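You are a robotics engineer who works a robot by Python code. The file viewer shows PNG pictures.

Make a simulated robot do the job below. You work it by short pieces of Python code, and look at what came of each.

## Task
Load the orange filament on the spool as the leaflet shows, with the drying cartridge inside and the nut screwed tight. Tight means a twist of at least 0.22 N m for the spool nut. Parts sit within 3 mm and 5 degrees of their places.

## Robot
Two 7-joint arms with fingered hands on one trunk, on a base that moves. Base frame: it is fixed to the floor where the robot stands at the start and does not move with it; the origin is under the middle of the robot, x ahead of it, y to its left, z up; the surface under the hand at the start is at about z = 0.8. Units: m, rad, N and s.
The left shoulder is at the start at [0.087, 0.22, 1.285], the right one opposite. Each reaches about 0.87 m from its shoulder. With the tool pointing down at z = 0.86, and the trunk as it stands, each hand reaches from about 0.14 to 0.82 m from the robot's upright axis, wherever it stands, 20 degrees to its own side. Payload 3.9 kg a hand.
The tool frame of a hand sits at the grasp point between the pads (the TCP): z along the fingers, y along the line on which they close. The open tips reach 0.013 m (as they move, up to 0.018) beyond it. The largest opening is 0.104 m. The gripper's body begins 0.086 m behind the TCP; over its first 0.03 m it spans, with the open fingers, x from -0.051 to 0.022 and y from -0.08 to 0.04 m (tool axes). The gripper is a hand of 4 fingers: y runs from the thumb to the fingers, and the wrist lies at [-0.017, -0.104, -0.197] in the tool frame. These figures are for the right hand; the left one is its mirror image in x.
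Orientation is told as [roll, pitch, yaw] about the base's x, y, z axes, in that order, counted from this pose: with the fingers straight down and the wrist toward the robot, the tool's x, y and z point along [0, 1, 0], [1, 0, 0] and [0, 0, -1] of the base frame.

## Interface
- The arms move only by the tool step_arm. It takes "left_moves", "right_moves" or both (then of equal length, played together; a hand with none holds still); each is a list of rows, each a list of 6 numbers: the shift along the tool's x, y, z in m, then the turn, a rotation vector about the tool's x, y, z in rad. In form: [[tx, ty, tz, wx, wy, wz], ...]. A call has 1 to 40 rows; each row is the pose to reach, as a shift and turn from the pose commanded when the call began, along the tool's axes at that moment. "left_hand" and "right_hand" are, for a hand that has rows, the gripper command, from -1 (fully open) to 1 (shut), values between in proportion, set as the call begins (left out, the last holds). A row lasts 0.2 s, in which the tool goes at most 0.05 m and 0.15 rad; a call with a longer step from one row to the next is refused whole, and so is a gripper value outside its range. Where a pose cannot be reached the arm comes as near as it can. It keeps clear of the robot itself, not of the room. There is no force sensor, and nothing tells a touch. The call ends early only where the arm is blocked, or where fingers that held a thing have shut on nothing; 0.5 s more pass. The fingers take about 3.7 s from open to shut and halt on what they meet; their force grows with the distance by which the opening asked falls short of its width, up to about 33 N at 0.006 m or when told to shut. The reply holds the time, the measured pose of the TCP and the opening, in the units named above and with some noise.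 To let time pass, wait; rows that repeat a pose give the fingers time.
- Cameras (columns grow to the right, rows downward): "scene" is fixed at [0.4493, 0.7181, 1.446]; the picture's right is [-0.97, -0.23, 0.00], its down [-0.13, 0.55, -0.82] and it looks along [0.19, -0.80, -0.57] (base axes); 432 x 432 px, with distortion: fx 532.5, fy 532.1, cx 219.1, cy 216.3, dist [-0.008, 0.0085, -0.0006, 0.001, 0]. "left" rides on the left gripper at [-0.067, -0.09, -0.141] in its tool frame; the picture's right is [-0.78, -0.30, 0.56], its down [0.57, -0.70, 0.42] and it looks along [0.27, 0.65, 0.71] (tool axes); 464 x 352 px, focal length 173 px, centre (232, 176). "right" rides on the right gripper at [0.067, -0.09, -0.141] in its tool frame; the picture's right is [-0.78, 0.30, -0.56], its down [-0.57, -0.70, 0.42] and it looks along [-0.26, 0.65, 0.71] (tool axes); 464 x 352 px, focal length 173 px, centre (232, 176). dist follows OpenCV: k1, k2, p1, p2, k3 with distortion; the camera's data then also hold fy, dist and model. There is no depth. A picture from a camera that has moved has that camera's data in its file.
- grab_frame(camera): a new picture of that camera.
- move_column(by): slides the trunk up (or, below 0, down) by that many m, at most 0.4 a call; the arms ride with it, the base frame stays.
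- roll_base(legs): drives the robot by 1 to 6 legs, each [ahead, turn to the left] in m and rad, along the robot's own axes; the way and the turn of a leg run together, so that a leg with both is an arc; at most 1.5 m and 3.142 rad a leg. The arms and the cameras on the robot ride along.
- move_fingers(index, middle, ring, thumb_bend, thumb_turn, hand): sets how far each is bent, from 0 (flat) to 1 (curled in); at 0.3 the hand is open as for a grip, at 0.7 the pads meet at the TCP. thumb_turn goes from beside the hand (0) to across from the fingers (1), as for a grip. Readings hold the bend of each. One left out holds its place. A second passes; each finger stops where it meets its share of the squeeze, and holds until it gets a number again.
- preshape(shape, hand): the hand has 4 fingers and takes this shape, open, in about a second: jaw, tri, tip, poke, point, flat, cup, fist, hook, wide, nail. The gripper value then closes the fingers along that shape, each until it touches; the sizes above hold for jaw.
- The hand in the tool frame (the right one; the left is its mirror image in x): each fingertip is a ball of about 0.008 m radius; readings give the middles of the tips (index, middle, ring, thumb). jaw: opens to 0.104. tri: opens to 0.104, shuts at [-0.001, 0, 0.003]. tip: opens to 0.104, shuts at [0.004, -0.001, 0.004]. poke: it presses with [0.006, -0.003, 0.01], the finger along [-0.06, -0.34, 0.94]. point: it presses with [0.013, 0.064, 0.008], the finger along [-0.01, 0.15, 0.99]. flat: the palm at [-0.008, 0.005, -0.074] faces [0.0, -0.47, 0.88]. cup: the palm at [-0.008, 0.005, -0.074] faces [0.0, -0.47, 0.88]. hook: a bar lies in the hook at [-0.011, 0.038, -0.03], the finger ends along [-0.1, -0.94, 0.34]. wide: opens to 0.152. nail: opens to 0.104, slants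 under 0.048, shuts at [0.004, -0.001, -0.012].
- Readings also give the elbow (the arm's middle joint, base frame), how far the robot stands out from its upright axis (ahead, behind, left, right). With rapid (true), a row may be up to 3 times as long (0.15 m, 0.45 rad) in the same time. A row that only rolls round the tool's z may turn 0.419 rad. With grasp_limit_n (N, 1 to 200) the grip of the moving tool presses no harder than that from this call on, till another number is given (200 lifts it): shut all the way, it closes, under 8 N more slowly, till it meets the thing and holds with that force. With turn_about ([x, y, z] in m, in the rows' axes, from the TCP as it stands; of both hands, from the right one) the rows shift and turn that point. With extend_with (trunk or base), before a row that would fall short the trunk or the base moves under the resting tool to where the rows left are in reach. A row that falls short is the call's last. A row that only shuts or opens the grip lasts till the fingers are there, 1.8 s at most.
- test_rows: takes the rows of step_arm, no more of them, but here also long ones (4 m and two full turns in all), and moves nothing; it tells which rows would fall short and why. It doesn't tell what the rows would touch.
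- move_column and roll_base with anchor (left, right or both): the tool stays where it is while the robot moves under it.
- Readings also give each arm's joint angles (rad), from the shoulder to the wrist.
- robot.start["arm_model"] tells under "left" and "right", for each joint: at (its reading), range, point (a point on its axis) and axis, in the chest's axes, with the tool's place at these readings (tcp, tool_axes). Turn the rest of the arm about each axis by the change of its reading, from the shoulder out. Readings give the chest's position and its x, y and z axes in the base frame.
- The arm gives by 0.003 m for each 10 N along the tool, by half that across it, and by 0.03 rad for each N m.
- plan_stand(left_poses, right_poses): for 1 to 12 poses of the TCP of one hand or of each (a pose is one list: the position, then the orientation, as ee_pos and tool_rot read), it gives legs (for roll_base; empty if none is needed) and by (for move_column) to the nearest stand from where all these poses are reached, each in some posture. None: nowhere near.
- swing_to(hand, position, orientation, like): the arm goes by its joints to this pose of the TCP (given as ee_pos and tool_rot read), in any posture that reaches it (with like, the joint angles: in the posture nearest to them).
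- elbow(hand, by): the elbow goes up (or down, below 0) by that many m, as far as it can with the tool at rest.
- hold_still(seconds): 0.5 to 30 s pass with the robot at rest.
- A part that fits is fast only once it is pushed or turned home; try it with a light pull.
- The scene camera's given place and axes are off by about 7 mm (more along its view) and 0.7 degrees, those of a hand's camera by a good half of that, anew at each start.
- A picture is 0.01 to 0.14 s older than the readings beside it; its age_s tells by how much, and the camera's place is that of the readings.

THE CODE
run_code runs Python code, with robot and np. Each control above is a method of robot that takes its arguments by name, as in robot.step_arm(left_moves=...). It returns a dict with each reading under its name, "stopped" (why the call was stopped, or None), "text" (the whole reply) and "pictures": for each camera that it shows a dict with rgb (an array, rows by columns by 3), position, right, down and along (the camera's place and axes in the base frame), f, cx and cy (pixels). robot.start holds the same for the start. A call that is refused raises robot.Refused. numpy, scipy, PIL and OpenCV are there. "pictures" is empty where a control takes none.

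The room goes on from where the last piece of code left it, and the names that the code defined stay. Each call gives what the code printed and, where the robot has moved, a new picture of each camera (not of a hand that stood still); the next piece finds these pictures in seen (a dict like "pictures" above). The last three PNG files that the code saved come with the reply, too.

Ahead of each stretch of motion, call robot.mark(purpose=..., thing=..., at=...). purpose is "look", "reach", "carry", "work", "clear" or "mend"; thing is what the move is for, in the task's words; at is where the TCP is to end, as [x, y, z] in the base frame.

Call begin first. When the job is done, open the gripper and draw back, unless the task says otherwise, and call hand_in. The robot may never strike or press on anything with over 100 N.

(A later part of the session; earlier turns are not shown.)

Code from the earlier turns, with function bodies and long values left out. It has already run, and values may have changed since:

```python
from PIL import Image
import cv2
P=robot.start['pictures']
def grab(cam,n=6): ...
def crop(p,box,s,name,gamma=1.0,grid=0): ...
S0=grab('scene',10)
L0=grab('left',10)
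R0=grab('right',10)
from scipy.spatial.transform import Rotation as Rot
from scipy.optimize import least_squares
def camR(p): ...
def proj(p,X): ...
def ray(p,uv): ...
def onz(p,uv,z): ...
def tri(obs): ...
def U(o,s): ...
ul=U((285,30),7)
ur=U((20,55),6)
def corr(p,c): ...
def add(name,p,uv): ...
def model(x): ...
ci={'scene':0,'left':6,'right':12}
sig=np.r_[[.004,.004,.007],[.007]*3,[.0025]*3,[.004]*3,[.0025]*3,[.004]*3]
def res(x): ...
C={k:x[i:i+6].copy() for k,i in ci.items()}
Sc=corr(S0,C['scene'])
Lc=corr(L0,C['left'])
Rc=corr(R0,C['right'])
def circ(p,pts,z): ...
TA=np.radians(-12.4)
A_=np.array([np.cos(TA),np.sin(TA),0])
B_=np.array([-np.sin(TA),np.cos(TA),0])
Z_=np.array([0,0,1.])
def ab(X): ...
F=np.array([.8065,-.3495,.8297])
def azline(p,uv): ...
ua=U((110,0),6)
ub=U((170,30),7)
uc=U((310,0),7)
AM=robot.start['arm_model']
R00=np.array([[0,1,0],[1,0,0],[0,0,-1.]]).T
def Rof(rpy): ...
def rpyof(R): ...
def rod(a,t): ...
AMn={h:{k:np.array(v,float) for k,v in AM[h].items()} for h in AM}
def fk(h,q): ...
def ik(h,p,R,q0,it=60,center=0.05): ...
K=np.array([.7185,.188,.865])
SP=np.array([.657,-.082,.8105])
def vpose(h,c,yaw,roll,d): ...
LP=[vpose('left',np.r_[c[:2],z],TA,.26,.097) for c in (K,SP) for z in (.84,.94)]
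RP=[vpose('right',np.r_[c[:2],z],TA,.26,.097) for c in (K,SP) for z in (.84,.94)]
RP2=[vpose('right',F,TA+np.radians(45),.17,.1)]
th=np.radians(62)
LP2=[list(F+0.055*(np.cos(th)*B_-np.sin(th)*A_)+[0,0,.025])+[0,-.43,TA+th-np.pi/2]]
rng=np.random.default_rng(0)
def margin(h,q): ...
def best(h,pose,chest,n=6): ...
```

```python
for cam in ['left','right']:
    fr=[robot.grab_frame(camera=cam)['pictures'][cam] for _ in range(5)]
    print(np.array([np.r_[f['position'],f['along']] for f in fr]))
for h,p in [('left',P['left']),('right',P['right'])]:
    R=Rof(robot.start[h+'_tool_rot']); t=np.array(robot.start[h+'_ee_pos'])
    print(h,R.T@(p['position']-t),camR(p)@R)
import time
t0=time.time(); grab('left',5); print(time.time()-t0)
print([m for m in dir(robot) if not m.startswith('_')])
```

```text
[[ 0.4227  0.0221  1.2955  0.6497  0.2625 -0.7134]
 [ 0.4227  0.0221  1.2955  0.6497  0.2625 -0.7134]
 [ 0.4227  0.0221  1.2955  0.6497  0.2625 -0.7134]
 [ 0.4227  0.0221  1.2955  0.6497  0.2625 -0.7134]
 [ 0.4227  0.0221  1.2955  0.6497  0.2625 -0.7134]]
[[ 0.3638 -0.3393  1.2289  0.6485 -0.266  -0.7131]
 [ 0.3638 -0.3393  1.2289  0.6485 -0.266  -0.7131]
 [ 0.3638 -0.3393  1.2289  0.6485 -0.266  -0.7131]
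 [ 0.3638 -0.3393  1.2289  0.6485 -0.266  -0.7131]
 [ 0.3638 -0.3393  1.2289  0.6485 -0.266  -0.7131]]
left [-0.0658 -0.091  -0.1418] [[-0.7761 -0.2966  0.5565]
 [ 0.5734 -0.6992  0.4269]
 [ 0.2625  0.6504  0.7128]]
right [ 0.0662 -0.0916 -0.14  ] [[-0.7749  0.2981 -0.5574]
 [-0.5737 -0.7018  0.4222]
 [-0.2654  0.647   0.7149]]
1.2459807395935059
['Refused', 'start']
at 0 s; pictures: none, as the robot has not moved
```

```python
def orth(M): u,_,vt=np.linalg.svd(M); return u@vt
MR={'right':orth(np.array([[-.776,.296,-.5569],[-.5727,-.7007,.4255],[-.2642,.649,.7133]])),
    'left':orth(np.array([[-.776,-.296,.5569],[.5727,-.7007,.4255],[.2642,.649,.7133]]))}
MP={'right':np.array([.067,-.09,-.141]),'left':np.array([-.067,-.09,-.141])}
def toolof(p,h):
    R=camR(p).T@MR[h]; return p['position']-R@MP[h],R
def tool(h): return toolof(robot.grab_frame(camera=h)['pictures'][h],h)
LOG=[robot.start]
def G(cam,n=5):
    p=grab(cam,n); p['cam']=cam; return p
def rep(r,hands=('left','right')):
    LOG.append(r); print('t',r.get('t'),'stopped',r['stopped'],'chest',r.get('chest position'))
    for h in hands:
        p,R=tool(h)
        print(h,'pos',p,'rpy',np.degrees(rpyof(R)).round(2),'w',r[h+'_gripper_width'],'bend',r[h+'_bend'])
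        if h in CMD: print('   err mm',((p-CMD[h][0])*1000).round(1),'rot mrad',(Rot.from_matrix(R@CMD[h][1].T).as_rotvec()*1000).round(1),'read',r[h+'_ee_pos'],r[h+'_tool_rot'])
        print('   tips',r[h+'_fingertips']); print('   q',r[h+'_joint angles'],'elbow',r[h+'_elbow'])
CMD={}
for h in ['left','right']: p,R=tool(h); print(h,p,rpyof(R))
robot.mark(purpose='reach',thing='orange filament',at=[.674,.088,1.154])
r=robot.roll_base(legs=[[0.16,0]]); print(r['text']); rep(r)
S1=G('scene');L1=G('left');R1=G('right')
```

```text
left [0.5128 0.0888 1.1545] [-0.001  -0.0003 -0.0017]
right [ 0.4537 -0.4066  1.0879] [-0.0009  0.0001 -0.0016]
t: 1.9
left_ee_pos: [0.6765, 0.0864, 1.152]
left_tool_rot: [0.0, 0.003, -0.001]
left_gripper_width: 0.1039
left_shape: jaw
left_bend: [0.3, 0.3, 0.3, 0.3, 0.98]
left_fingertips: [[-0.0125, 0.0591, 0.0027], [0.0105, 0.06, 0.0035], [0.0346, 0.0606, -0.0003], [0.0001, -0.0603, 0.0008]]
left_joint angles: [0.972, 0.979, -0.784, 2.337, 0.859, -1.728, 1.316]
left_elbow: [0.4579, 0.4133, 1.2202]
right_ee_pos: [0.6192, -0.4072, 1.0868]
right_tool_rot: [0.001, 0.002, -0.002]
right_gripper_width: 0.1038
right_shape: jaw
right_bend: [0.3, 0.3, 0.3, 0.3, 0.98]
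right_fingertips: [[0.0119, 0.0587, 0.0032], [-0.01, 0.0594, 0.0042], [-0.0352, 0.0604, 0.0001], [0.0004, -0.0595, 0.0005]]
right_joint angles: [0.077, 2.546, -0.75, 2.292, 0.408, 0.042, 1.833]
right_elbow: [0.2439, -0.4015, 1.5057]
trunk travel left (down, up): [-0.729, 0.211]
robot x, y, heading: [0.1651, -0.0024, -0.001]
stands out: [0.592, 0.235, 0.486, 0.494]
chest position: [0.1649, 0.0004, 1.2765]
chest axes: [[1.0, -0.0019, -0.002], [0.0019, 1.0, 0.0001], [0.002, -0.0001, 1.0]]
t 1.9 stopped None chest [0.1649, 0.0004, 1.2765]
left pos [0.6775 0.087  1.1525] rpy [ 0.06  0.19 -0.14] w 0.1039 bend [0.3, 0.3, 0.3, 0.3, 0.98]
   tips [[-0.0125, 0.0591, 0.0027], [0.0105, 0.06, 0.0035], [0.0346, 0.0606, -0.0003], [0.0001, -0.0603, 0.0008]]
   q [0.972, 0.979, -0.784, 2.337, 0.859, -1.728, 1.316] elbow [0.4579, 0.4133, 1.2202]
right pos [ 0.617  -0.4084  1.0863] rpy [-0.    0.1  -0.19] w 0.1038 bend [0.3, 0.3, 0.3, 0.3, 0.98]
   tips [[0.0119, 0.0587, 0.0032], [-0.01, 0.0594, 0.0042], [-0.0352, 0.0604, 0.0001], [0.0004, -0.0595, 0.0005]]
   q [0.077, 2.546, -0.75, 2.292, 0.408, 0.042, 1.833] elbow [0.2439, -0.4015, 1.5057]
at 2 s; pictures: scene, right, left
```

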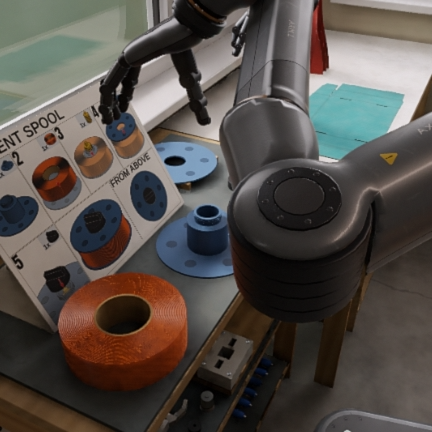

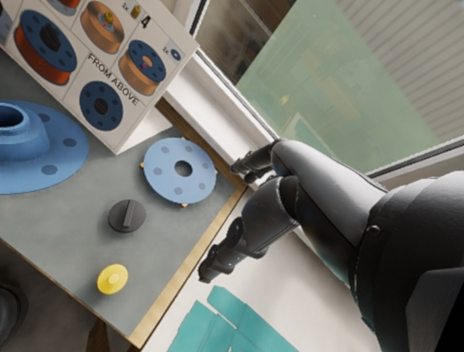

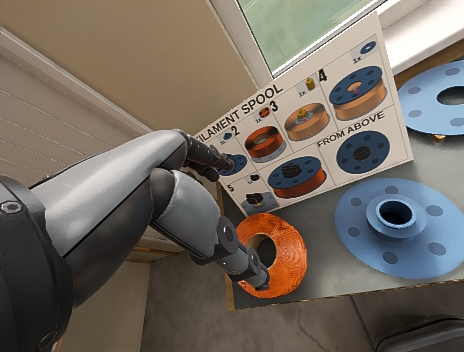

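```python
from scipy.ndimage import map_coordinates,gaussian_filter
def samp(p,uv):
    if 'fl_' not in p: p['fl_']=[gaussian_filter(p['rgb'][...,c].astype(float),0.5) for c in range(3)]
    return np.stack([map_coordinates(p['fl_'][c],[uv[...,1],uv[...,0]],order=3,mode='nearest') for c in range(3)],-1)
def ring(c,r,n=72,th=None):
    t=np.linspace(0,2*np.pi,n,endpoint=False) if th is None else th
    return np.array(c)+r*np.c_[np.cos(t),np.sin(t),0*t]
def hidden(cp,X,cyls):
    hid=np.zeros(len(X),bool)
    for (cx,cy,r,z0,z1) in cyls:
        for z in np.linspace(z0,z1,12):
            t=(z-X[:,2])/(cp[2]-X[:,2]); Q=X+t[:,None]*(cp-X)
            hid|=(z-X[:,2]>0.002)&(np.hypot(Q[:,0]-cx,Q[:,1]-cy)<r)
    return hid
HM={'left':np.array([(0,170),(30,180),(145,125),(180,125),(238,160),(238,172),(220,184),(222,210),(242,228),(275,275),(268,296),(250,296),(185,268),(152,235),(120,285),(78,310),(72,352),(0,352)],np.int32)}
HM['right']=np.array([(464,165),(385,183),(285,134),(265,138),(226,162),(226,175),(242,186),(238,212),(222,232),(193,270),(198,288),(215,288),(270,262),(296,236),(345,290),(362,352),(464,352)],np.int32)
def edges(p,X,w=2.0,cyls=(),thr=6,mask=None,pc=None):
    pc=pc or CP(p); uv=proj(pc,X); t=np.roll(uv,-1,0)-np.roll(uv,1,0); nn=np.c_[t[:,1],-t[:,0]]; nn/=np.linalg.norm(nn,axis=1)[:,None]
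    s=np.arange(-w-.5,w+.51,.125); I=samp(p,uv[:,None]+s[None,:,None]*nn[:,None]); g=np.linalg.norm(I[:,8:]-I[:,:-8],axis=2); s=s[4:-4]
    k=g.argmax(1); H,W=p['rgb'].shape[:2]
    ok=(k>0)&(k<len(s)-1)&(g.max(1)>thr)&(uv[:,0]>3)&(uv[:,0]<W-4)&(uv[:,1]>3)&(uv[:,1]<H-4)&~hidden(pc['position'],X,cyls)&((X-pc['position'])@pc['along']>0.02)
    for m in ([HM[p['cam']]] if p['cam'] in HM and mask is None else (mask or []))+p.get('masks',[]):
        ok&=np.array([cv2.pointPolygonTest(np.array(m,np.int32),(float(a),float(b)),False)<0 for a,b in uv])
    return (uv+s[k][:,None]*nn)[ok],ok
def CP(p):
    q=corr(p,C[p['cam']])
    return corr(q,p['d']) if 'd' in p else q
W=dict(sx=.6569,sy=-.0822,sz=.8105,sa=.3085,dr=.0702,fx=.8065,fy=-.3495,fz=.8297,fa=.3071,nz=.8843,rb=.021,rh=.026,kx=.7185,ky=.188,kz=.865,ki=.041)
def dot(W,o,i): a=W[o+'a']+i*np.pi/3; return np.array([W[o+'x']+W['dr']*np.cos(a),W[o+'y']+W['dr']*np.sin(a),W[o+'z']])
FE={}
for o in 'sf':
    for i in range(6): FE[o+str(i)]=(lambda W,o=o,i=i:(dot(W,o,i),.0105))
FE['bore']=lambda W:(np.array([W['sx'],W['sy'],W['nz']]),W['rb'])
FE['fhole']=lambda W:(np.array([W['fx'],W['fy'],W['fz']]),W['rh'])
FE['khole']=lambda W:(np.array([W['kx'],W['ky'],W['kz']]),W['ki'])
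def fitc(pc,uv,c,r,fixr=False):
    Q=onz(pc,uv,c[2])[:,:2]
    s=least_squares(lambda x:np.linalg.norm(Q-x[:2],axis=1)-(r if fixr else x[2]),[c[0],c[1],r],loss='cauchy',f_scale=.0004,x_scale=.001)
    return s.x,np.median(np.abs(s.fun))
def detect(p,names,cyls=(),minf=.85,verbose=True):
    out=[]
    for n in names:
        c,r=FE[n](W); c=c.copy(); pc=CP(p); good=True
        for w in (2.5,1.5,1.2):
            uv,ok=edges(p,ring(c,r,48),w,cyls,thr=4)
            if ok.mean()<(.5 if w>2 else minf): good=False;break
            x,e=fitc(pc,uv,c,r,fixr=w>2); c[:2]=x[:2]; r=x[2]
        if good and abs(r-FE[n](W)[1])<.002:
            out.append((n,p,proj(pc,c)[0]))
            if verbose: print(p['cam'],n,((c-FE[n](W)[0])[:2]*1000).round(1),'r',round(r*1000,1),'e',round(e*1000,2))
    return out
def cyl0(): return [(W['sx'],W['sy'],.043,W['sz'],W['sz']+.059),(W['sx'],W['sy'],.028,W['sz']+.05,W['nz'])]
OB=[]
S0['masks']=[[(0,120),(116,70),(186,204),(50,340),(0,300)]]
for p in [S0,L0,R0,L1,R1]: OB+=detect(p,list(FE),cyl0())
def bundle(keys):
    pics=[];[pics.append(p) for _,p,_ in OB if p['cam']!='scene' and not any(p is q for q in pics)]
    grp={}
    for n,p,uv in OB: grp.setdefault(id(p),[p,[],[]]); grp[id(p)][1].append(n); grp[id(p)][2].append(uv)
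    idx={id(p):18+len(keys)+6*i for i,p in enumerate(pics)}
    sd=np.tile([.0005]*3+[.001]*3,len(pics))
    def res(x):
        w=dict(W); w.update(zip(keys,x[18:])); r=[]; X={n:FE[n](w)[0] for n in FE}
        for k,(p,ns,uv) in grp.items():
            i=ci[p['cam']]; q=corr(p,x[i:i+6])
            if k in idx: q=corr(q,x[idx[k]:idx[k]+6])
            r.append(((proj(q,np.array([X[n] for n in ns]))-np.array(uv))/0.15).ravel())
        return np.r_[np.concatenate(r),x[:18]/sig,x[18+len(keys):]/sd]
    x0=np.r_[C['scene'],C['left'],C['right'],[W[k] for k in keys],np.concatenate([p.get('d',np.zeros(6)) for p in pics])]
    s=least_squares(res,x0,loss='soft_l1',f_scale=2.5,x_scale=.001); x=s.x
    for k,i in ci.items(): C[k]=x[i:i+6].copy(); print(k,C[k])
    W.update(zip(keys,x[18:]))
    for p in pics: p['d']=x[idx[id(p)]:idx[id(p)]+6]
    se=np.sqrt(np.diag(np.linalg.inv(s.jac.T@s.jac)))
    print({k:(round(float(W[k]),4),round(float(e)*1000,1)) for k,e in zip(keys,se[18:])}); print('rms',np.sqrt(np.mean(s.fun[:2*len(OB)]**2)),'pose',np.sqrt(np.mean(s.fun[-len(sd):]**2)),'cam se',se[:18].round(4))
KEYS=['sx','sy','sz','sa','dr','fx','fy','fz','fa','nz','kx','ky','kz']
bundle(KEYS)
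```

```text
scene s0 [-0.1 -0.1] r 10.9 e 0.15
scene s1 [0.2 0.4] r 10.9 e 0.15
scene s2 [-0.4  1. ] r 11.0 e 0.15
scene s3 [-0.6  0.5] r 10.8 e 0.18
scene f2 [-0.4  0.9] r 10.6 e 0.2
scene f3 [-0.6  0.8] r 10.6 e 0.26
scene f4 [-0.9  1.2] r 10.9 e 0.29
scene bore [-0.1 -0.6] r 20.8 e 0.15
scene fhole [-0.3  1. ] r 25.1 e 0.32
scene khole [-0.1  0.7] r 40.7 e 0.11
left s1 [0.1 1.1] r 10.8 e 0.19
left s2 [-0.3  0.6] r 10.8 e 0.14
left s3 [-0.4  0.2] r 10.8 e 0.14
left s4 [-0.4  0.3] r 10.9 e 0.21
left f0 [-0.   0.3] r 10.5 e 0.31
left f1 [-0.2 -0.2] r 10.6 e 0.29
left f2 [0.2 0.1] r 10.8 e 0.22
left f3 [-0.   0.3] r 10.7 e 0.17
left f4 [-0.2  0.7] r 10.9 e 0.26
left f5 [-0.1  0.6] r 10.7 e 0.24
left bore [0.2 0.2] r 21.0 e 0.15
left fhole [-0.3  0.3] r 25.6 e 0.23
left khole [-0.1  1. ] r 40.6 e 0.38
right s2 [ 0.4 -1. ] r 10.6 e 0.15
right s3 [ 0.6 -0.4] r 10.5 e 0.14
right s4 [ 0.5 -0. ] r 10.4 e 0.16
right s5 [0.5 0.4] r 10.4 e 0.14
right f0 [-0.6 -0.1] r 10.1 e 0.34
right f1 [-0.6 -0.7] r 10.2 e 0.28
right f2 [-0.4 -0.8] r 10.3 e 0.17
right f3 [ 0.1 -0.1] r 10.6 e 0.24
right f4 [-0.5  0.5] r 10.2 e 0.25
right f5 [-0.3  0.2] r 10.3 e 0.32
right bore [-0.2 -0. ] r 20.2 e 0.17
right fhole [-1.1 -0.3] r 24.2 e 0.3
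left s0 [-1.9  0.8] r 10.8 e 0.17
left s1 [-1.9  0.8] r 10.8 e 0.13
left s2 [-2.2  0.7] r 10.9 e 0.1
left s3 [-2.2  0.7] r 10.9 e 0.1
left s4 [-1.9  0.8] r 10.9 e 0.12
left f0 [-1.7  1.9] r 10.9 e 0.17
left f1 [-1.3  1.4] r 10.8 e 0.15
left f5 [-1.7  2.8] r 10.9 e 0.14
left bore [-1.9  0.5] r 21.1 e 0.11
right s4 [ 0.3 -1.4] r 10.7 e 0.1
right s5 [-0.1 -1.4] r 10.6 e 0.11
right f0 [-0.7 -1.4] r 10.5 e 0.2
right f1 [-0.6 -2.3] r 10.4 e 0.16
right f2 [ 0.1 -2.2] r 10.4 e 0.17
right f3 [ 0.6 -1.2] r 10.5 e 0.15
right f4 [ 0.1 -0.6] r 10.4 e 0.14
right f5 [-0.5 -0.7] r 10.3 e 0.13
right fhole [-0.9 -1.2] r 24.9 e 0.2
scene [ 0.002  -0.0013  0.0063 -0.0076  0.0054 -0.0087]
left [ 0.001   0.0015  0.0092 -0.0014  0.0026  0.0055]
right [ 0.0028 -0.0008 -0.0061 -0.0022 -0.0046 -0.0012]
{'sx': (0.6572, 2.4), 'sy': (-0.0814, 2.0), 'sz': (0.8102, 2.9), 'sa': (0.3072, 2.5), 'dr': (0.0701, 0.3), 'fx': (0.8079, 2.8), 'fy': (-0.3499, 2.3), 'fz': (0.8268, 3.0), 'fa': (0.3069, 2.6), 'nz': (0.8843, 2.7), 'kx': (0.7182, 2.5), 'ky': (0.1875, 2.2), 'kz': (0.8643, 2.8)}
rms 0.37483913982553063 pose 0.45662014432436315 cam se [0.0028 0.0026 0.0038 0.0018 0.0023 0.0024 0.002  0.0019 0.0028 0.0019 0.0019 0.002  0.0021 0.002  0.0028 0.0026 0.0023 0.0022]
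at 2 s; pictures: none, as the robot has not moved
```

```python
sig=np.r_[[.004,.004,.009],[.007]*3,[.0022,.0022,.0055],[.004]*3,[.0022,.0022,.0055],[.004]*3]
from scipy.spatial.transform import Slerp
for h in ['left','right']:
    p,R=tool(h); r=LOG[-1]
    CMD[h]=((2*p+np.array(r[h+'_ee_pos']))/3,orth(2*R+Rof(r[h+'_tool_rot'])))
def interp(a,b,s):
    rv=Rot.from_matrix(b[1]@a[1].T).as_rotvec(); return (a[0]+(b[0]-a[0])*s,Rot.from_rotvec(rv*s).as_matrix()@a[1])
def bez(ps,s):
    while len(ps)>1: ps=[interp(a,b,s) for a,b in zip(ps[:-1],ps[1:])]
    return ps[0]
def timed(fs,v=.04,w=.12,ramp=2.5,nmin=2):
    ss=np.linspace(0,1,201); cost=np.zeros(200)
    for f in fs:
        Q=[f(s) for s in ss]
        cost=np.maximum(cost,[max(np.linalg.norm(b[0]-a[0])/v,Rot.from_matrix(b[1]@a[1].T).magnitude()/w,1e-9) for a,b in zip(Q[:-1],Q[1:])])
    cum=np.r_[0,np.cumsum(cost)]; n=nmin
    while True:
        k=np.arange(n); sp=np.minimum(1,np.minimum(k+.7,n-k-.3)/ramp)
        if sp.sum()>=cum[-1]: break
        n+=1
    sk=np.interp(np.cumsum(sp)/sp.sum()*cum[-1],cum,ss)
    return [[f(s) for s in sk] for f in fs]
def rows(h,poses):
    p0,R0_=CMD[h]; out=[]
    for p,R in poses: out.append([float(v) for v in np.r_[R0_.T@(p-p0),Rot.from_matrix(R0_.T@R).as_rotvec()]])
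    return out
def go(left=None,right=None,test=False,show=True,**kw):
    a={}
    if left: a['left_moves']=rows('left',left)
    if right: a['right_moves']=rows('right',right)
    if test: print(len(left or right),robot.test_rows(**a)['text']); return
    r=robot.step_arm(**a,**kw)
    if left: CMD['left']=left[-1]
    if right: CMD['right']=right[-1]
    ex=[l for l in r['text'].split('\n') if l.split(':')[0] not in robot.start]
    if ex or r['stopped']: print('!!!',r['stopped'],ex)
    if show: rep(r,[h for h,v in (('left',left),('right',right)) if v])
    else: LOG.append(r)
    return r
TIP={h:np.array(LOG[-1][h+'_fingertips']) for h in ['left','right']}
def vgrip(h,c,yaw,roll,d,tips=None):
    """tool pose so that thumb-index chord is level, along yaw, at distance d from c, on the hand's side"""
    T=TIP[h] if tips is None else tips; sg=1 if h=='left' else -1
    v=np.array([np.cos(yaw),np.sin(yaw),0]); out=sg*np.array([-np.sin(yaw),np.cos(yaw),0])
    ch=T[0]-T[3]; ch=ch/np.linalg.norm(ch); zt=np.array([0,0,1.]); zt=zt-ch*(zt@ch); zt/=np.linalg.norm(zt)
    zw=-np.cos(roll)*Z_-np.sin(roll)*out
    R=np.c_[v,zw,np.cross(v,zw)]@np.c_[ch,zt,np.cross(ch,zt)].T
    return (np.array(c)+d*out-R@((T[0]+T[3])/2),R)
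RO=np.radians(30)
tg={h:vgrip(h,[W['kx'],W['ky'],.915],TA,RO,.105) for h in CMD}
mid={'left':(tg['left'][0]+[-.01,0.01,.15],interp(CMD['left'],tg['left'],.6)[1]),'right':(tg['right'][0]+[-.03,-.08,.13],interp(CMD['right'],tg['right'],.6)[1])}
pl,pr=timed([lambda s,h=h:bez([CMD[h],mid[h],tg[h]],s) for h in ['left','right']],v=.045)
go(pl,pr,test=True)
for h in tg: print(tg[h][0],np.degrees(rpyof(tg[h][1])))
```

```text
14 every row is in reach
left fingertips at the last pose, as now bent (base frame): [[0.798, 0.278, 0.916], [0.801, 0.297, 0.904], [0.804, 0.32, 0.895], [0.681, 0.303, 0.916]]
right fingertips at the last pose, as now bent (base frame): [[0.753, 0.073, 0.917], [0.748, 0.054, 0.904], [0.741, 0.033, 0.896], [0.636, 0.099, 0.915]]
[0.742  0.2962 0.9134] [-29.9374   2.2262  -6.7283]
[0.6941 0.0789 0.9135] [ 29.9844   1.6518 -17.8636]
at 2 s; pictures: scene
```

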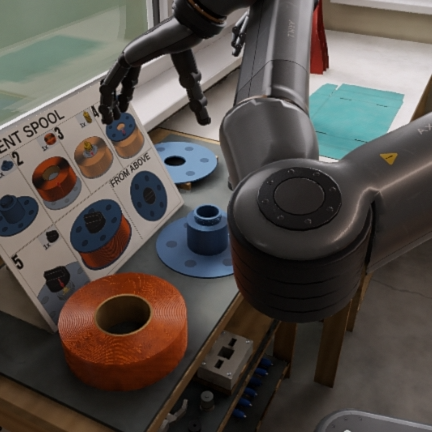

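```python
robot.mark(purpose='reach',thing='orange filament',at=[.738,.277,.846])
r=go(pl,pr)
S2=G('scene');L2=G('left');R2=G('right')
```

```text
!!! None ["left joints allow a turn about the tool's z of: [1.396, -2.793]", "right joints allow a turn about the tool's z of: [1.396, -6.283]"]
t 6.7 stopped None chest [0.1628, 0.0001, 1.2767]
left pos [0.7408 0.2963 0.9147] rpy [-29.93   1.86  -6.82] w 0.1039 bend [0.3, 0.3, 0.3, 0.3, 0.98]
   err mm [-1.2  0.1  1.3] rot mrad [-0.7 -6.3 -1.7] read [0.7392, 0.2955, 0.914] [-0.525, 0.033, -0.118]
   tips [[-0.0125, 0.0591, 0.0027], [0.0105, 0.06, 0.0035], [0.0346, 0.0606, -0.0003], [0.0001, -0.0603, 0.0008]]
   q [0.239, 1.117, -0.447, 1.723, 1.449, -0.735, 0.304] elbow [0.3144, 0.4754, 1.1508]
right pos [0.6916 0.0794 0.9152] rpy [ 30.     1.58 -17.97] w 0.1039 bend [0.3, 0.3, 0.3, 0.3, 0.98]
   err mm [-2.5  0.5  1.6] rot mrad [-0.1 -1.2 -1.9] read [0.6925, 0.0799, 0.9142] [0.523, 0.027, -0.312]
   tips [[0.0119, 0.0587, 0.0032], [-0.01, 0.0594, 0.0042], [-0.0352, 0.0604, 0.0001], [0.0004, -0.0595, 0.0005]]
   q [0.522, 0.414, -1.119, 1.813, -0.037, -1.204, 1.874] elbow [0.398, -0.3011, 1.0487]
at 7 s; pictures: scene, right, left
```

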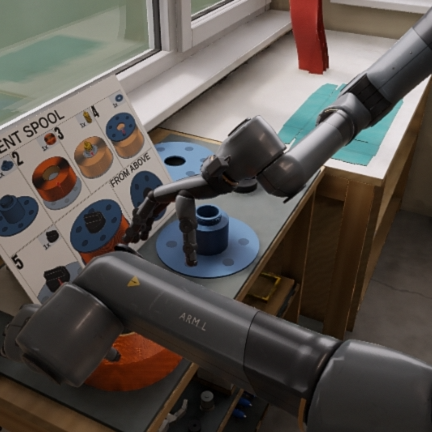

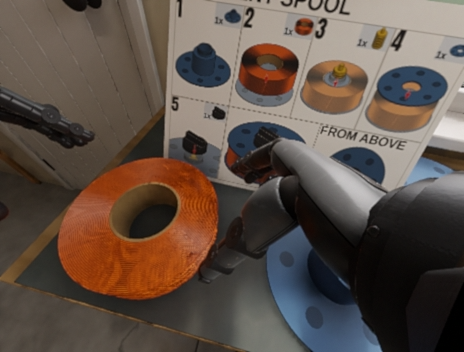

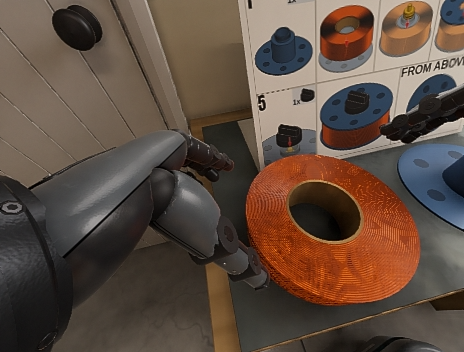

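```python
S2['masks']=[[(0,250),(125,230),(135,200),(200,170),(230,120),(432,10),(432,80),(260,195),(200,200),(200,270),(170,290),(432,340),(432,432),(0,432)]]
for p in [L2,R2]: OB+=detect(p,['s0','s1','s2','khole'],cyl0())
bundle(KEYS)
def overlay(p,items,name,s=3,box=None,pts=None,gamma=.8):
    H,Wd=p['rgb'].shape[:2]; box=box or (0,0,Wd,H); a=crop(p,box,s,name,gamma).copy(); pc=CP(p)
    for c,r in items:
        for u in proj(pc,ring(c,r,90)): cv2.circle(a,tuple(np.round(((u-box[:2]+.5)*s-.5)*8).astype(int).tolist()),8,(0,255,0),-1,cv2.LINE_AA,3)
    if pts is not None:
        for X in pts:
            d=X-pc['position']; e1=np.cross(d,Z_); e1/=np.linalg.norm(e1); e2=np.cross(d,e1); e2/=np.linalg.norm(e2); t=np.linspace(0,6.28,24)
            for u in proj(pc,X+.008*(np.outer(np.cos(t),e1)+np.outer(np.sin(t),e2))): cv2.circle(a,tuple(np.round(((u-box[:2]+.5)*s-.5)*8).astype(int).tolist()),8,(0,255,255),-1,cv2.LINE_AA,3)
    Image.fromarray(a).save(name)
def tipsw(h,r=None):
    p,R=tool(h); return p+np.array((r or LOG[-1])[h+'_fingertips'])@R.T
kc=np.array([W['kx'],W['ky'],W['kz']]); T=np.r_[tipsw('left'),tipsw('right')]
overlay(L2,[(kc,.0408),(kc,.096),(kc-[0,0,.058],.096)],'a.png',4,(170,70,464,320),T)
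overlay(R2,[(kc,.0408),(kc,.096),(kc-[0,0,.058],.096)],'b.png',4,(0,70,294,320),T)
crop(L2,(245,0,464,175),6,'c.png',.7);
```

```text
left s0 [ 1.  -2.7] r 11.0 e 0.19
left s1 [ 0.8 -2.5] r 10.9 e 0.15
left khole [ 0.4 -2.1] r 40.9 e 0.1
right s1 [-1.2  1. ] r 10.8 e 0.08
right s2 [-1.5  1.1] r 10.9 e 0.07
right khole [-0.8  1.3] r 40.6 e 0.07
scene [ 0.0032 -0.0022  0.0063 -0.0075  0.0047 -0.0086]
left [-0.0003  0.0017  0.0081 -0.0023  0.0032  0.0055]
right [ 0.0036 -0.0018 -0.0071 -0.0014 -0.0064 -0.002 ]
{'sx': (0.6566, 2.0), 'sy': (-0.0806, 1.3), 'sz': (0.8123, 1.4), 'sa': (0.3077, 1.8), 'dr': (0.07, 0.1), 'fx': (0.8073, 2.0), 'fy': (-0.3487, 1.3), 'fz': (0.8288, 1.5), 'fa': (0.3078, 1.9), 'nz': (0.8862, 1.3), 'kx': (0.7172, 2.0), 'ky': (0.1879, 1.4), 'kz': (0.8665, 1.2)}
rms 0.36377990385359876 pose 0.45775625772295986 cam se [0.0024 0.0019 0.0026 0.0017 0.0018 0.002  0.0012 0.0015 0.0023 0.0015 0.0015 0.0016 0.0013 0.0015 0.002  0.0019 0.0018 0.0016]
at 7 s; pictures: a.png, b.png, c.png
```

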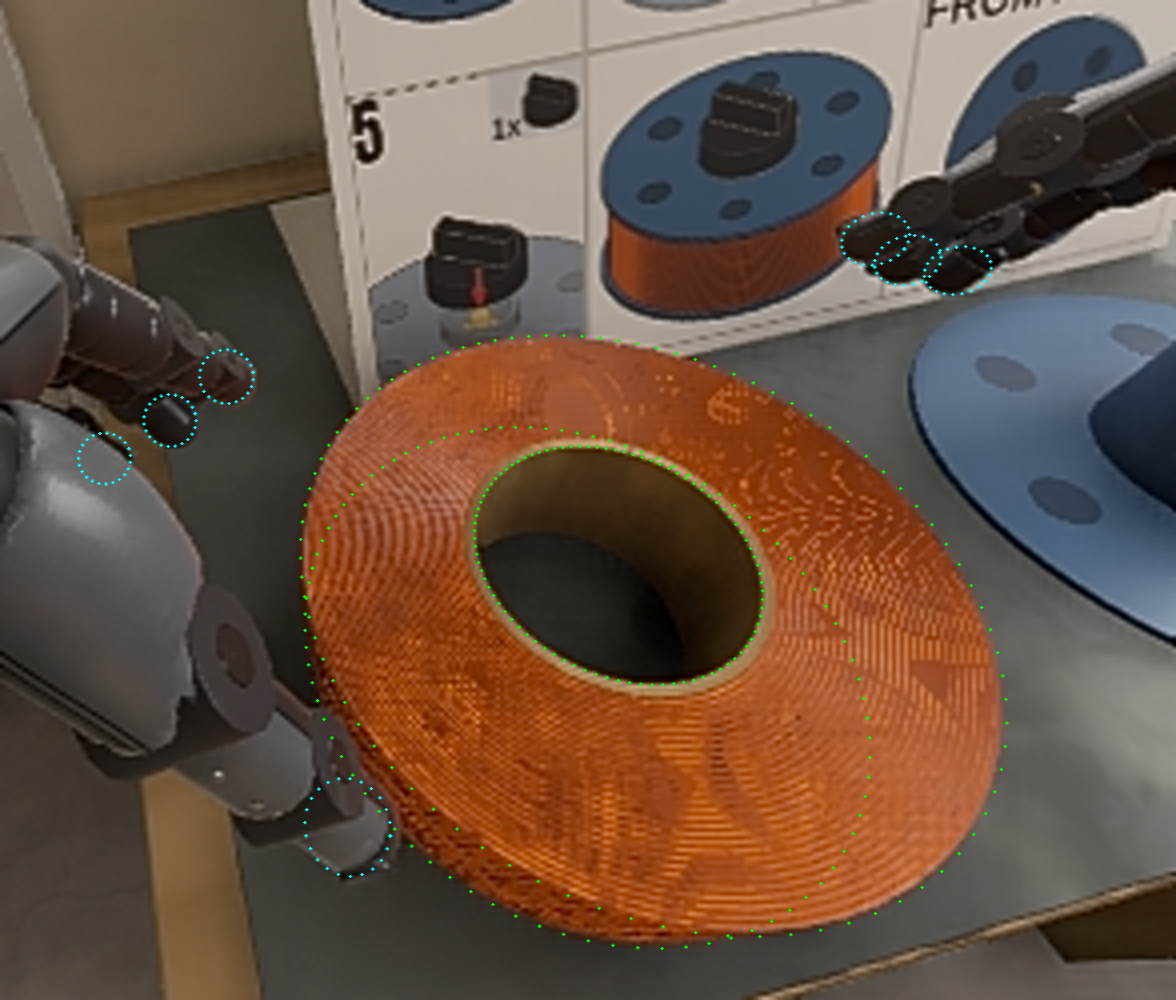

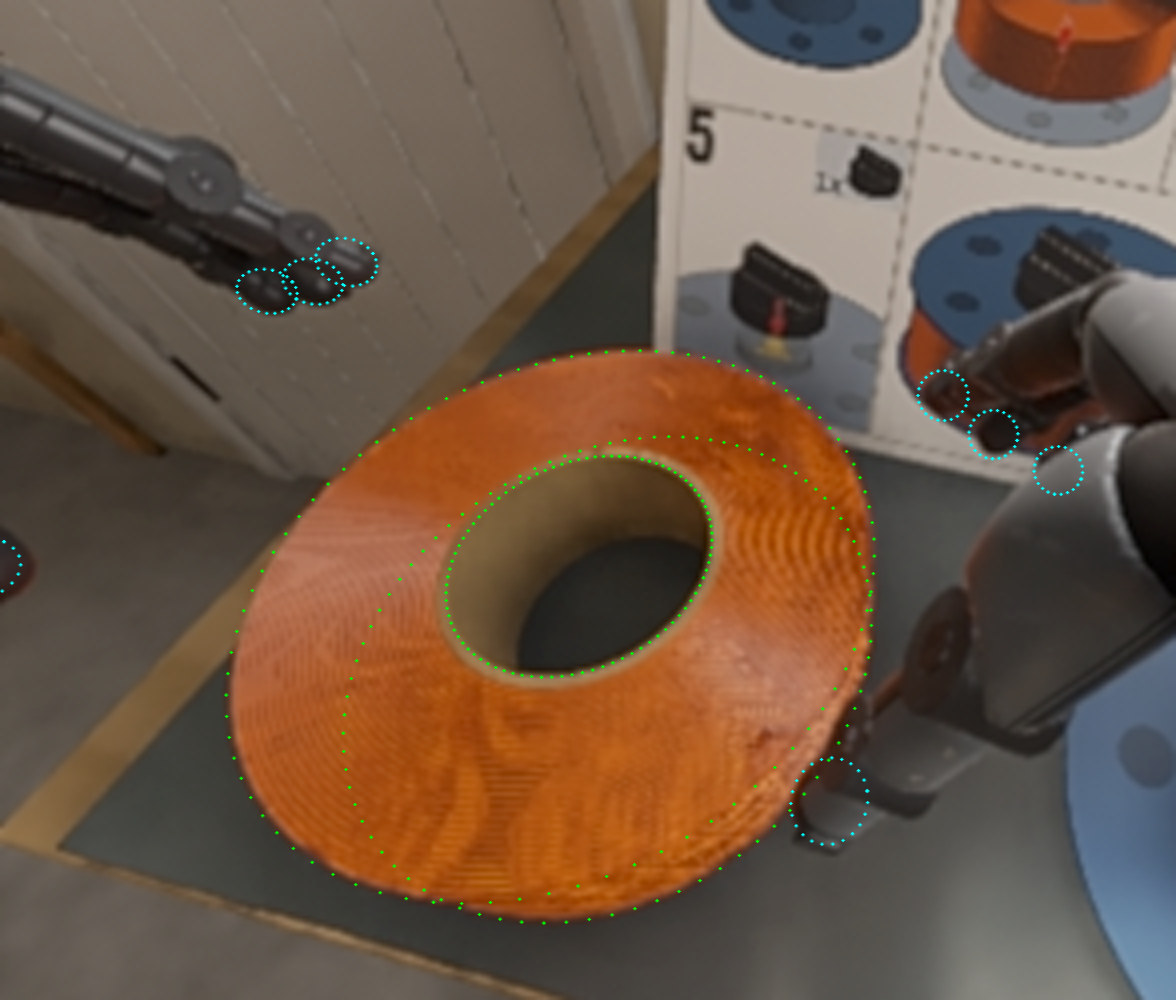

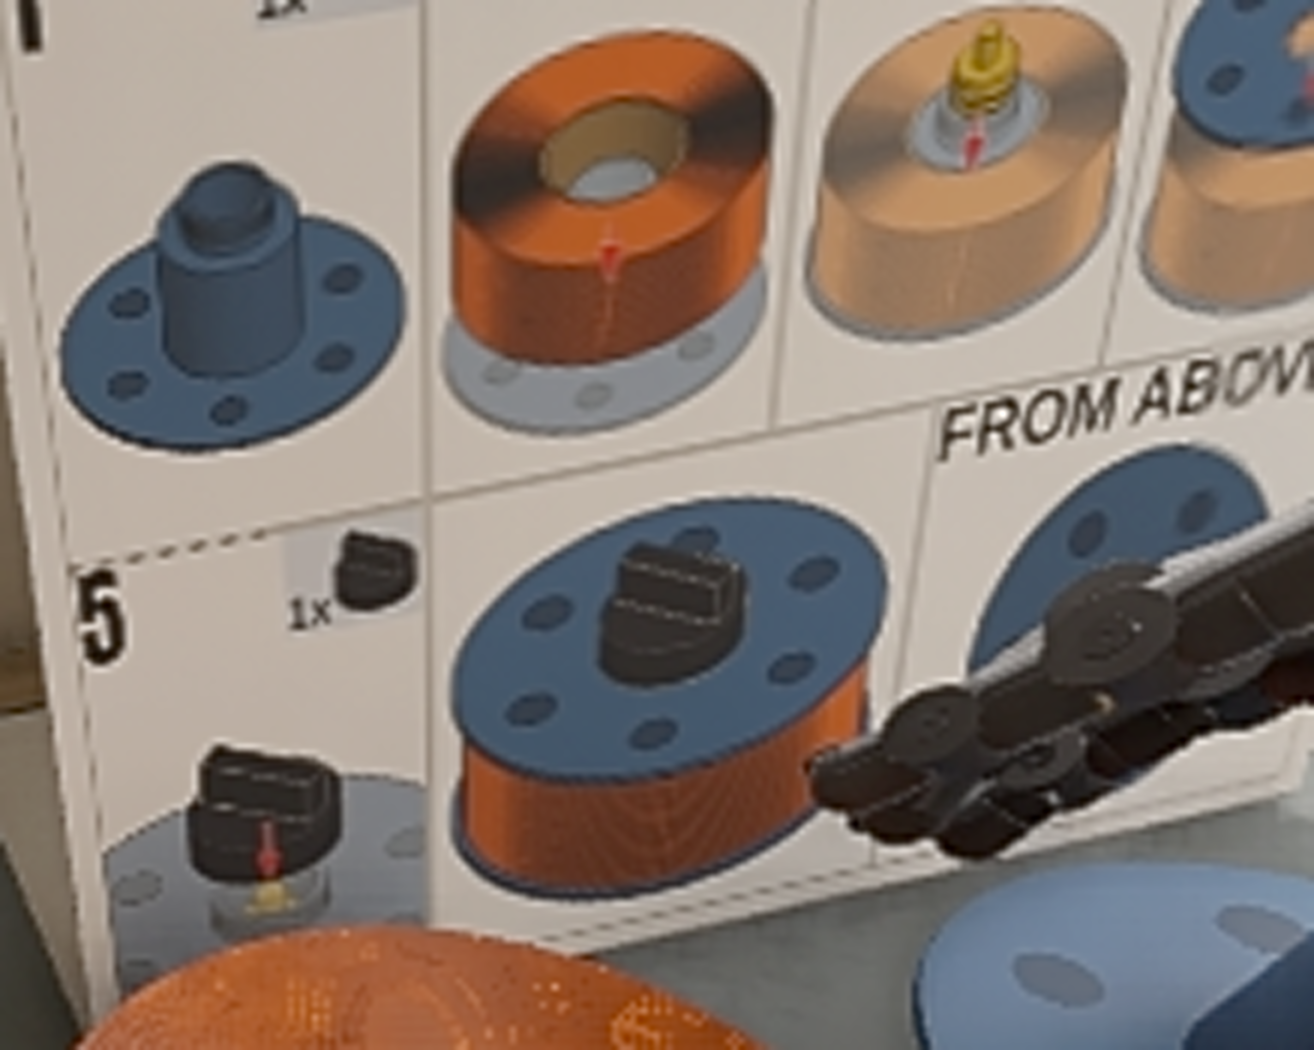

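```python
def shiftcmd(h,dp,dr=(0,0,0)): CMD[h]=(CMD[h][0]+np.array(dp)/1000,Rot.from_rotvec(np.array(dr)/1000).as_matrix()@CMD[h][1])
shiftcmd('left',(-1.8,-.1,1.1),(-1,-4,-1));shiftcmd('right',(-2.1,.6,1.3),(0,-1.5,-1))
W['ki']=.0408
HS=['left','right']
def pair(c,d,yaw=TA,roll=RO): return {h:vgrip(h,c,yaw,roll,d) for h in HS}
def both(wps,**kw): return timed([lambda s,h=h:bez([CMD[h]]+[w[h] for w in wps],s) for h in HS],**kw)
gz=.847; gc=np.array([W['kx'],W['ky'],gz])
pl,pr=both([pair(gc+[0,0,.005],.104),pair(gc,.090)],v=.025)
for d in [.087,.085,.083,.081,.080]:
    q=pair(gc,d); pl.append(q['left']);pr.append(q['right'])
r=go(pl,pr)
def gripinfo(c):
    for h in HS:
        T=tipsw(h); print(h,'r',(np.hypot(*(T[[0,3],:2]-c[:2]).T)*1000).round(1),'z',T[[0,3],2],'defl',((np.array(LOG[-1][h+'_fingertips'])-TIP[h])[[0,3]]*1000).round(1).tolist())
L3=G('left');R3=G('right'); detect(L3,['khole']);detect(R3,['khole']); gripinfo(gc)
```

```text
!!! None ["left joints allow a turn about the tool's z of: [1.222, -2.618]", "right joints allow a turn about the tool's z of: [1.047, -6.283]"]
t 9.3 stopped None chest [0.1627, 0.0, 1.277]
left pos [0.736  0.2735 0.8459] rpy [-30.02   2.4   -6.88] w 0.104 bend [0.3, 0.3, 0.3, 0.29, 0.98]
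   err mm [0.3 1.3 0.5] rot mrad [-1.   3.2 -2.6] read [0.7369, 0.2742, 0.8454] [-0.526, 0.041, -0.118]
   tips [[-0.0125, 0.0591, 0.0027], [0.0105, 0.06, 0.0035], [0.0346, 0.0606, -0.0003], [0.0009, -0.0609, 0.0011]]
   q [0.248, 0.981, -0.541, 1.611, 1.358, -0.661, 0.262] elbow [0.3203, 0.4528, 1.1183]
right pos [0.6998 0.1033 0.8464] rpy [ 29.93   1.52 -17.68] w 0.0969 bend [0.3, 0.3, 0.3, 0.35, 0.99]
   err mm [ 1.3 -0.4  0.9] rot mrad [-1.6 -2.   3.2] read [0.6996, 0.1038, 0.8461] [0.523, 0.027, -0.31]
   tips [[0.0119, 0.0587, 0.0032], [-0.01, 0.0594, 0.0042], [-0.0352, 0.0604, 0.0001], [-0.002, -0.0604, 0.0011]]
   q [0.511, 0.305, -1.185, 1.55, -0.131, -1.04, 1.953] elbow [0.3921, -0.272, 1.0347]
left khole [-1.1  0.3] r 40.4 e 0.08
right khole [ 0.1 -0.5] r 40.5 e 0.07
left r [100.9 101.8] z [0.8473 0.8469] defl [[0.0, 0.0, 0.0], [0.8, -0.6, 0.3]]
right r [100.6 101.5] z [0.8483 0.8463] defl [[0.0, 0.0, 0.0], [-2.4, -0.9, 0.6]]
at 10 s; pictures: scene, right, left
```

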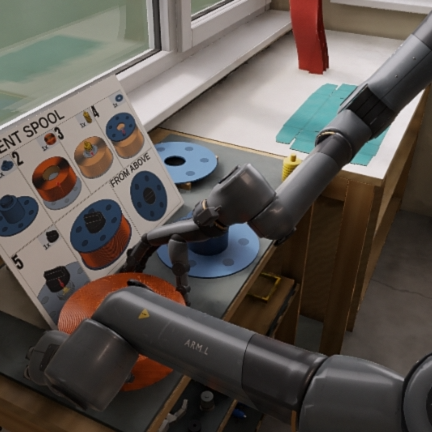

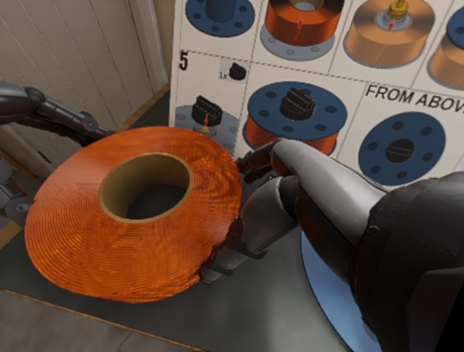

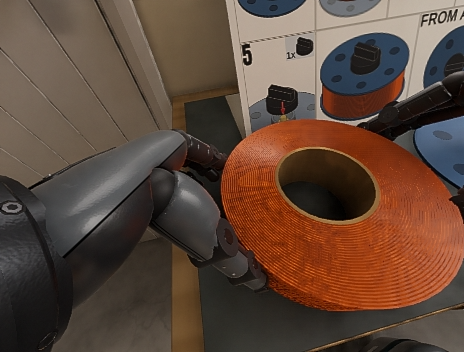

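```python
def pair(c,d,yaw=TA,roll=RO,toe=0):
    o={}
    for h in HS:
        p,R=vgrip(h,c,yaw,roll,d); m=p+R@((TIP[h][0]+TIP[h][3])/2); Q=rod(Z_,toe*(1 if h=='left' else -1))
        o[h]=(m+Q@(p-m),Q@R)
    return o
_go=go
def go(left=None,right=None,test=False,show=True,**kw):
    a={}
    if left: a['left_moves']=rows('left',left)
    if right: a['right_moves']=rows('right',right)
    if test: print(len(left or right),robot.test_rows(**a)['text']); return
    r=robot.step_arm(**a,**kw)
    if left: CMD['left']=left[-1]
    if right: CMD['right']=right[-1]
    ex=[l for l in r['text'].split('\n') if l.split(':')[0] not in robot.start and 'joints allow' not in l]
    if ex or r['stopped']: print('!!!',r['stopped'],ex)
    if show: rep(r,[h for h,v in (('left',left),('right',right)) if v])
    else: LOG.append(r)
    return r
def gob(qs,**kw): return go([q['left'] for q in qs],[q['right'] for q in qs],**kw)
robot.mark(purpose='carry',thing='orange filament',at=[.675,.003,.85])
r=gob([pair(gc,.0785,toe=.008),pair(gc,.077,toe=.016)])
gripinfo(gc)
```

```text
t 10.8 stopped None chest [0.1626, 0.0001, 1.277]
left pos [0.7345 0.2711 0.8464] rpy [-29.84   2.3   -6.18] w 0.104 bend [0.3, 0.3, 0.3, 0.29, 0.99]
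   err mm [-0.4  1.8  1. ] rot mrad [ 1.8  1.1 -6.5] read [0.735, 0.2723, 0.846] [-0.521, 0.038, -0.107]
   tips [[-0.0125, 0.0591, 0.0027], [0.0105, 0.06, 0.0035], [0.0346, 0.0606, -0.0003], [0.0029, -0.0605, 0.0014]]
   q [0.239, 0.983, -0.543, 1.627, 1.325, -0.651, 0.3] elbow [0.3183, 0.4513, 1.1168]
right pos [0.7    0.104  0.8467] rpy [ 29.78   1.64 -18.09] w 0.104 bend [0.3, 0.3, 0.3, 0.28, 0.99]
   err mm [ 0.9 -2.8  1.2] rot mrad [-3.4  1.  12.2] read [0.699, 0.1042, 0.8458] [0.521, 0.029, -0.317]
   tips [[0.0119, 0.0587, 0.0032], [-0.01, 0.0594, 0.0042], [-0.0352, 0.0604, 0.0001], [-0.0013, -0.0608, 0.0009]]
   q [0.511, 0.297, -1.183, 1.545, -0.134, -1.049, 1.957] elbow [0.3941, -0.2684, 1.0355]
left r [ 98.9 101. ] z [0.8479 0.8461] defl [[0.0, 0.0, 0.0], [2.8, -0.2, 0.6]]
right r [100.3 100. ] z [0.8482 0.847 ] defl [[0.0, 0.0, 0.0], [-1.7, -1.3, 0.4]]
at 11 s; pictures: scene
```

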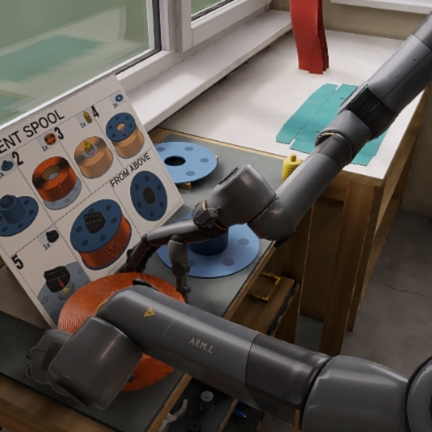

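```python
GD,GT=.0755,.008
r=gob([pair(gc,GD,toe=GT)]+[pair(gc+[0,0,z],GD,toe=GT) for z in (.001,.005,.011,.015)])
def fit3d(pics,c,n,rs,masks=None,it=(4,2,1.5),verbose=True):
    """pose of a plane with concentric circles (radii rs) from edges in several pictures"""
    x=np.r_[c,n[0]/n[2],n[1]/n[2],rs]
    def frame(x):
        nn=np.array([x[3],x[4],1.]);nn/=np.linalg.norm(nn);e1=np.cross([0,1,0],nn);e1/=np.linalg.norm(e1);return nn,e1,np.cross(nn,e1)
    t=np.linspace(0,2*np.pi,96,endpoint=False)
    for w in it:
        nn,e1,e2=frame(x);E=[]
        for p in pics:
            for j in range(len(rs)):
                uv,ok=edges(p,x[:3]+x[5+j]*(np.outer(np.cos(t),e1)+np.outer(np.sin(t),e2)),w,thr=8)
                if len(uv)>5: pc=CP(p);E.append((j,pc['position'],ray(pc,uv)))
        def res(y):
            nn,_,_=frame(y);o=[]
            for j,cp,d in E:
                Q=cp+(((y[:3]-cp)@nn)/(d@nn))[:,None]*d;o.append(np.linalg.norm(Q-y[:3],axis=1)-y[5+j])
            return np.concatenate(o+[(y[5:]-rs)*.3])
        s=least_squares(res,x,loss='cauchy',f_scale=.0005,x_scale=.001);x=s.x
    if verbose: print('centre',x[:3],'tilt deg',np.degrees(x[3:5]).round(2),'r',x[5:],'med mm',round(np.median(np.abs(s.fun))*1000,2),len(s.fun))
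    return x
fit3d([L3,R3],kc,Z_,[.0405,.095])
L4=G('left');R4=G('right'); gripinfo(gc)
x=fit3d([L4,R4],kc+[0,0,.013],Z_,[.0405,.095])
```

```text
t 12.3 stopped None chest [0.164, 0.0008, 1.2766]
left pos [0.7355 0.2728 0.8585] rpy [-29.53   2.49  -6.27] w 0.097 bend [0.29, 0.3, 0.3, 0.35, 0.97]
   err mm [ 0.9  4.9 -1.9] rot mrad [ 7.5  3.9 -0.2] read [0.7359, 0.2731, 0.8592] [-0.517, 0.041, -0.109]
   tips [[-0.0115, 0.0602, 0.0022], [0.0105, 0.06, 0.0035], [0.0346, 0.0606, -0.0003], [-0.001, -0.0606, 0.0008]]
   q [0.236, 1.007, -0.531, 1.665, 1.312, -0.667, 0.333] elbow [0.3174, 0.4518, 1.1217]
right pos [0.7004 0.1047 0.8556] rpy [ 29.25   1.49 -17.84] w 0.0919 bend [0.3, 0.3, 0.3, 0.37, 0.98]
   err mm [ 1.  -3.5 -5. ] rot mrad [-13.1   1.2   8.7] read [0.6996, 0.1043, 0.8556] [0.51, 0.028, -0.312]
   tips [[0.0122, 0.0602, 0.0016], [-0.01, 0.0594, 0.0042], [-0.0352, 0.0604, 0.0001], [-0.0011, -0.0578, 0.0009]]
   q [0.517, 0.302, -1.173, 1.576, -0.117, -1.08, 1.93] elbow [0.3929, -0.2705, 1.0363]
centre [0.7168 0.1877 0.8661] tilt deg [-0.4  -0.11] r [0.0406 0.0949] med mm 0.43 335
left r [101.7  99.5] z [0.8592 0.8606] defl [[1.0, 1.1, -0.5], [-1.1, -0.3, 0.0]]
right r [100.3  97.5] z [0.8588 0.8562] defl [[0.3, 1.5, -1.6], [-1.5, 1.7, 0.4]]
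centre [0.7192 0.1886 0.8737] tilt deg [ 4.87 -1.25] r [0.0412 0.0968] med mm 0.38 260
at 13 s; pictures: scene, right, left
```

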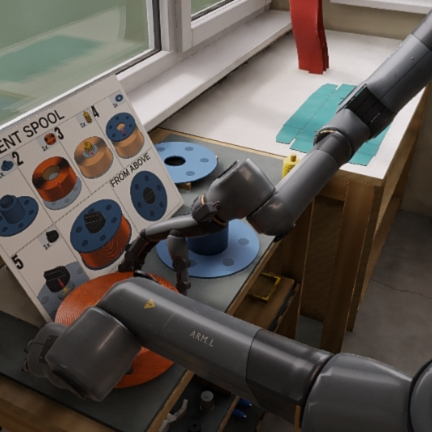

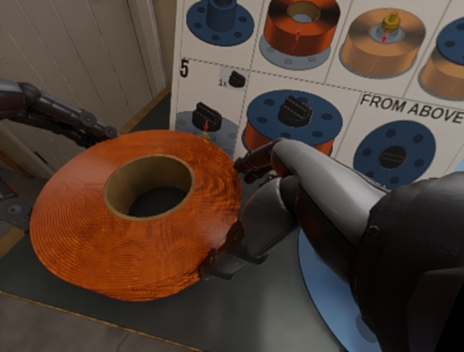

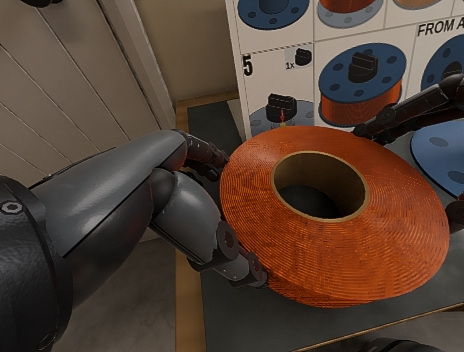

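```python
a=crop(L4,(340,85,464,240),7,'a.png',.5);b=crop(R4,(0,85,124,240),7,'b.png',.5)
Image.fromarray(np.hstack([b,a])).save('a.png')
a=crop(L3,(340,85,464,240),7,'b.png',.5);b=crop(R3,(0,85,124,240),7,'b.png',.5)
Image.fromarray(np.hstack([b,a])).save('b.png')
a=crop(L2,(370,85,464,150),10,'c.png',.45);b=crop(R2,(10,90,104,155),10,'c.png',.45)
Image.fromarray(np.vstack([b,a])).save('c.png')
for r in LOG[-3:]: print(r['chest axes'],r['chest position'])
for r in LOG[-4:]:
  for h in HS:
    p,R,_,_=fk(h,np.array(r[h+'_joint angles'])); print(h,(np.array(r['chest axes']).T@p+r['chest position']-r[h+'_ee_pos'])*1000)
```

```text
[[1.0, -0.0018, 0.0], [0.0018, 1.0, 0.0], [0.0, 0.0, 1.0]] [0.1627, 0.0, 1.277]
[[1.0, -0.0017, 0.0001], [0.0017, 1.0, -0.0001], [-0.0001, 0.0001, 1.0]] [0.1626, 0.0001, 1.277]
[[1.0, -0.0018, -0.0013], [0.0018, 1.0, -0.0006], [0.0013, 0.0006, 1.0]] [0.164, 0.0008, 1.2766]
left [0.586  0.6069 0.6016]
right [0.4792 0.1786 1.0662]
left [-0.2614 -0.628   0.8845]
right [-0.5114  0.6514  0.0024]
left [0.814  0.0262 0.7704]
right [0.4534 1.3217 0.6016]
left [ 0.793  -0.3975 -0.1179]
right [ 0.5952  1.1448 -0.1327]
at 13 s; pictures: a.png, b.png, c.png
```

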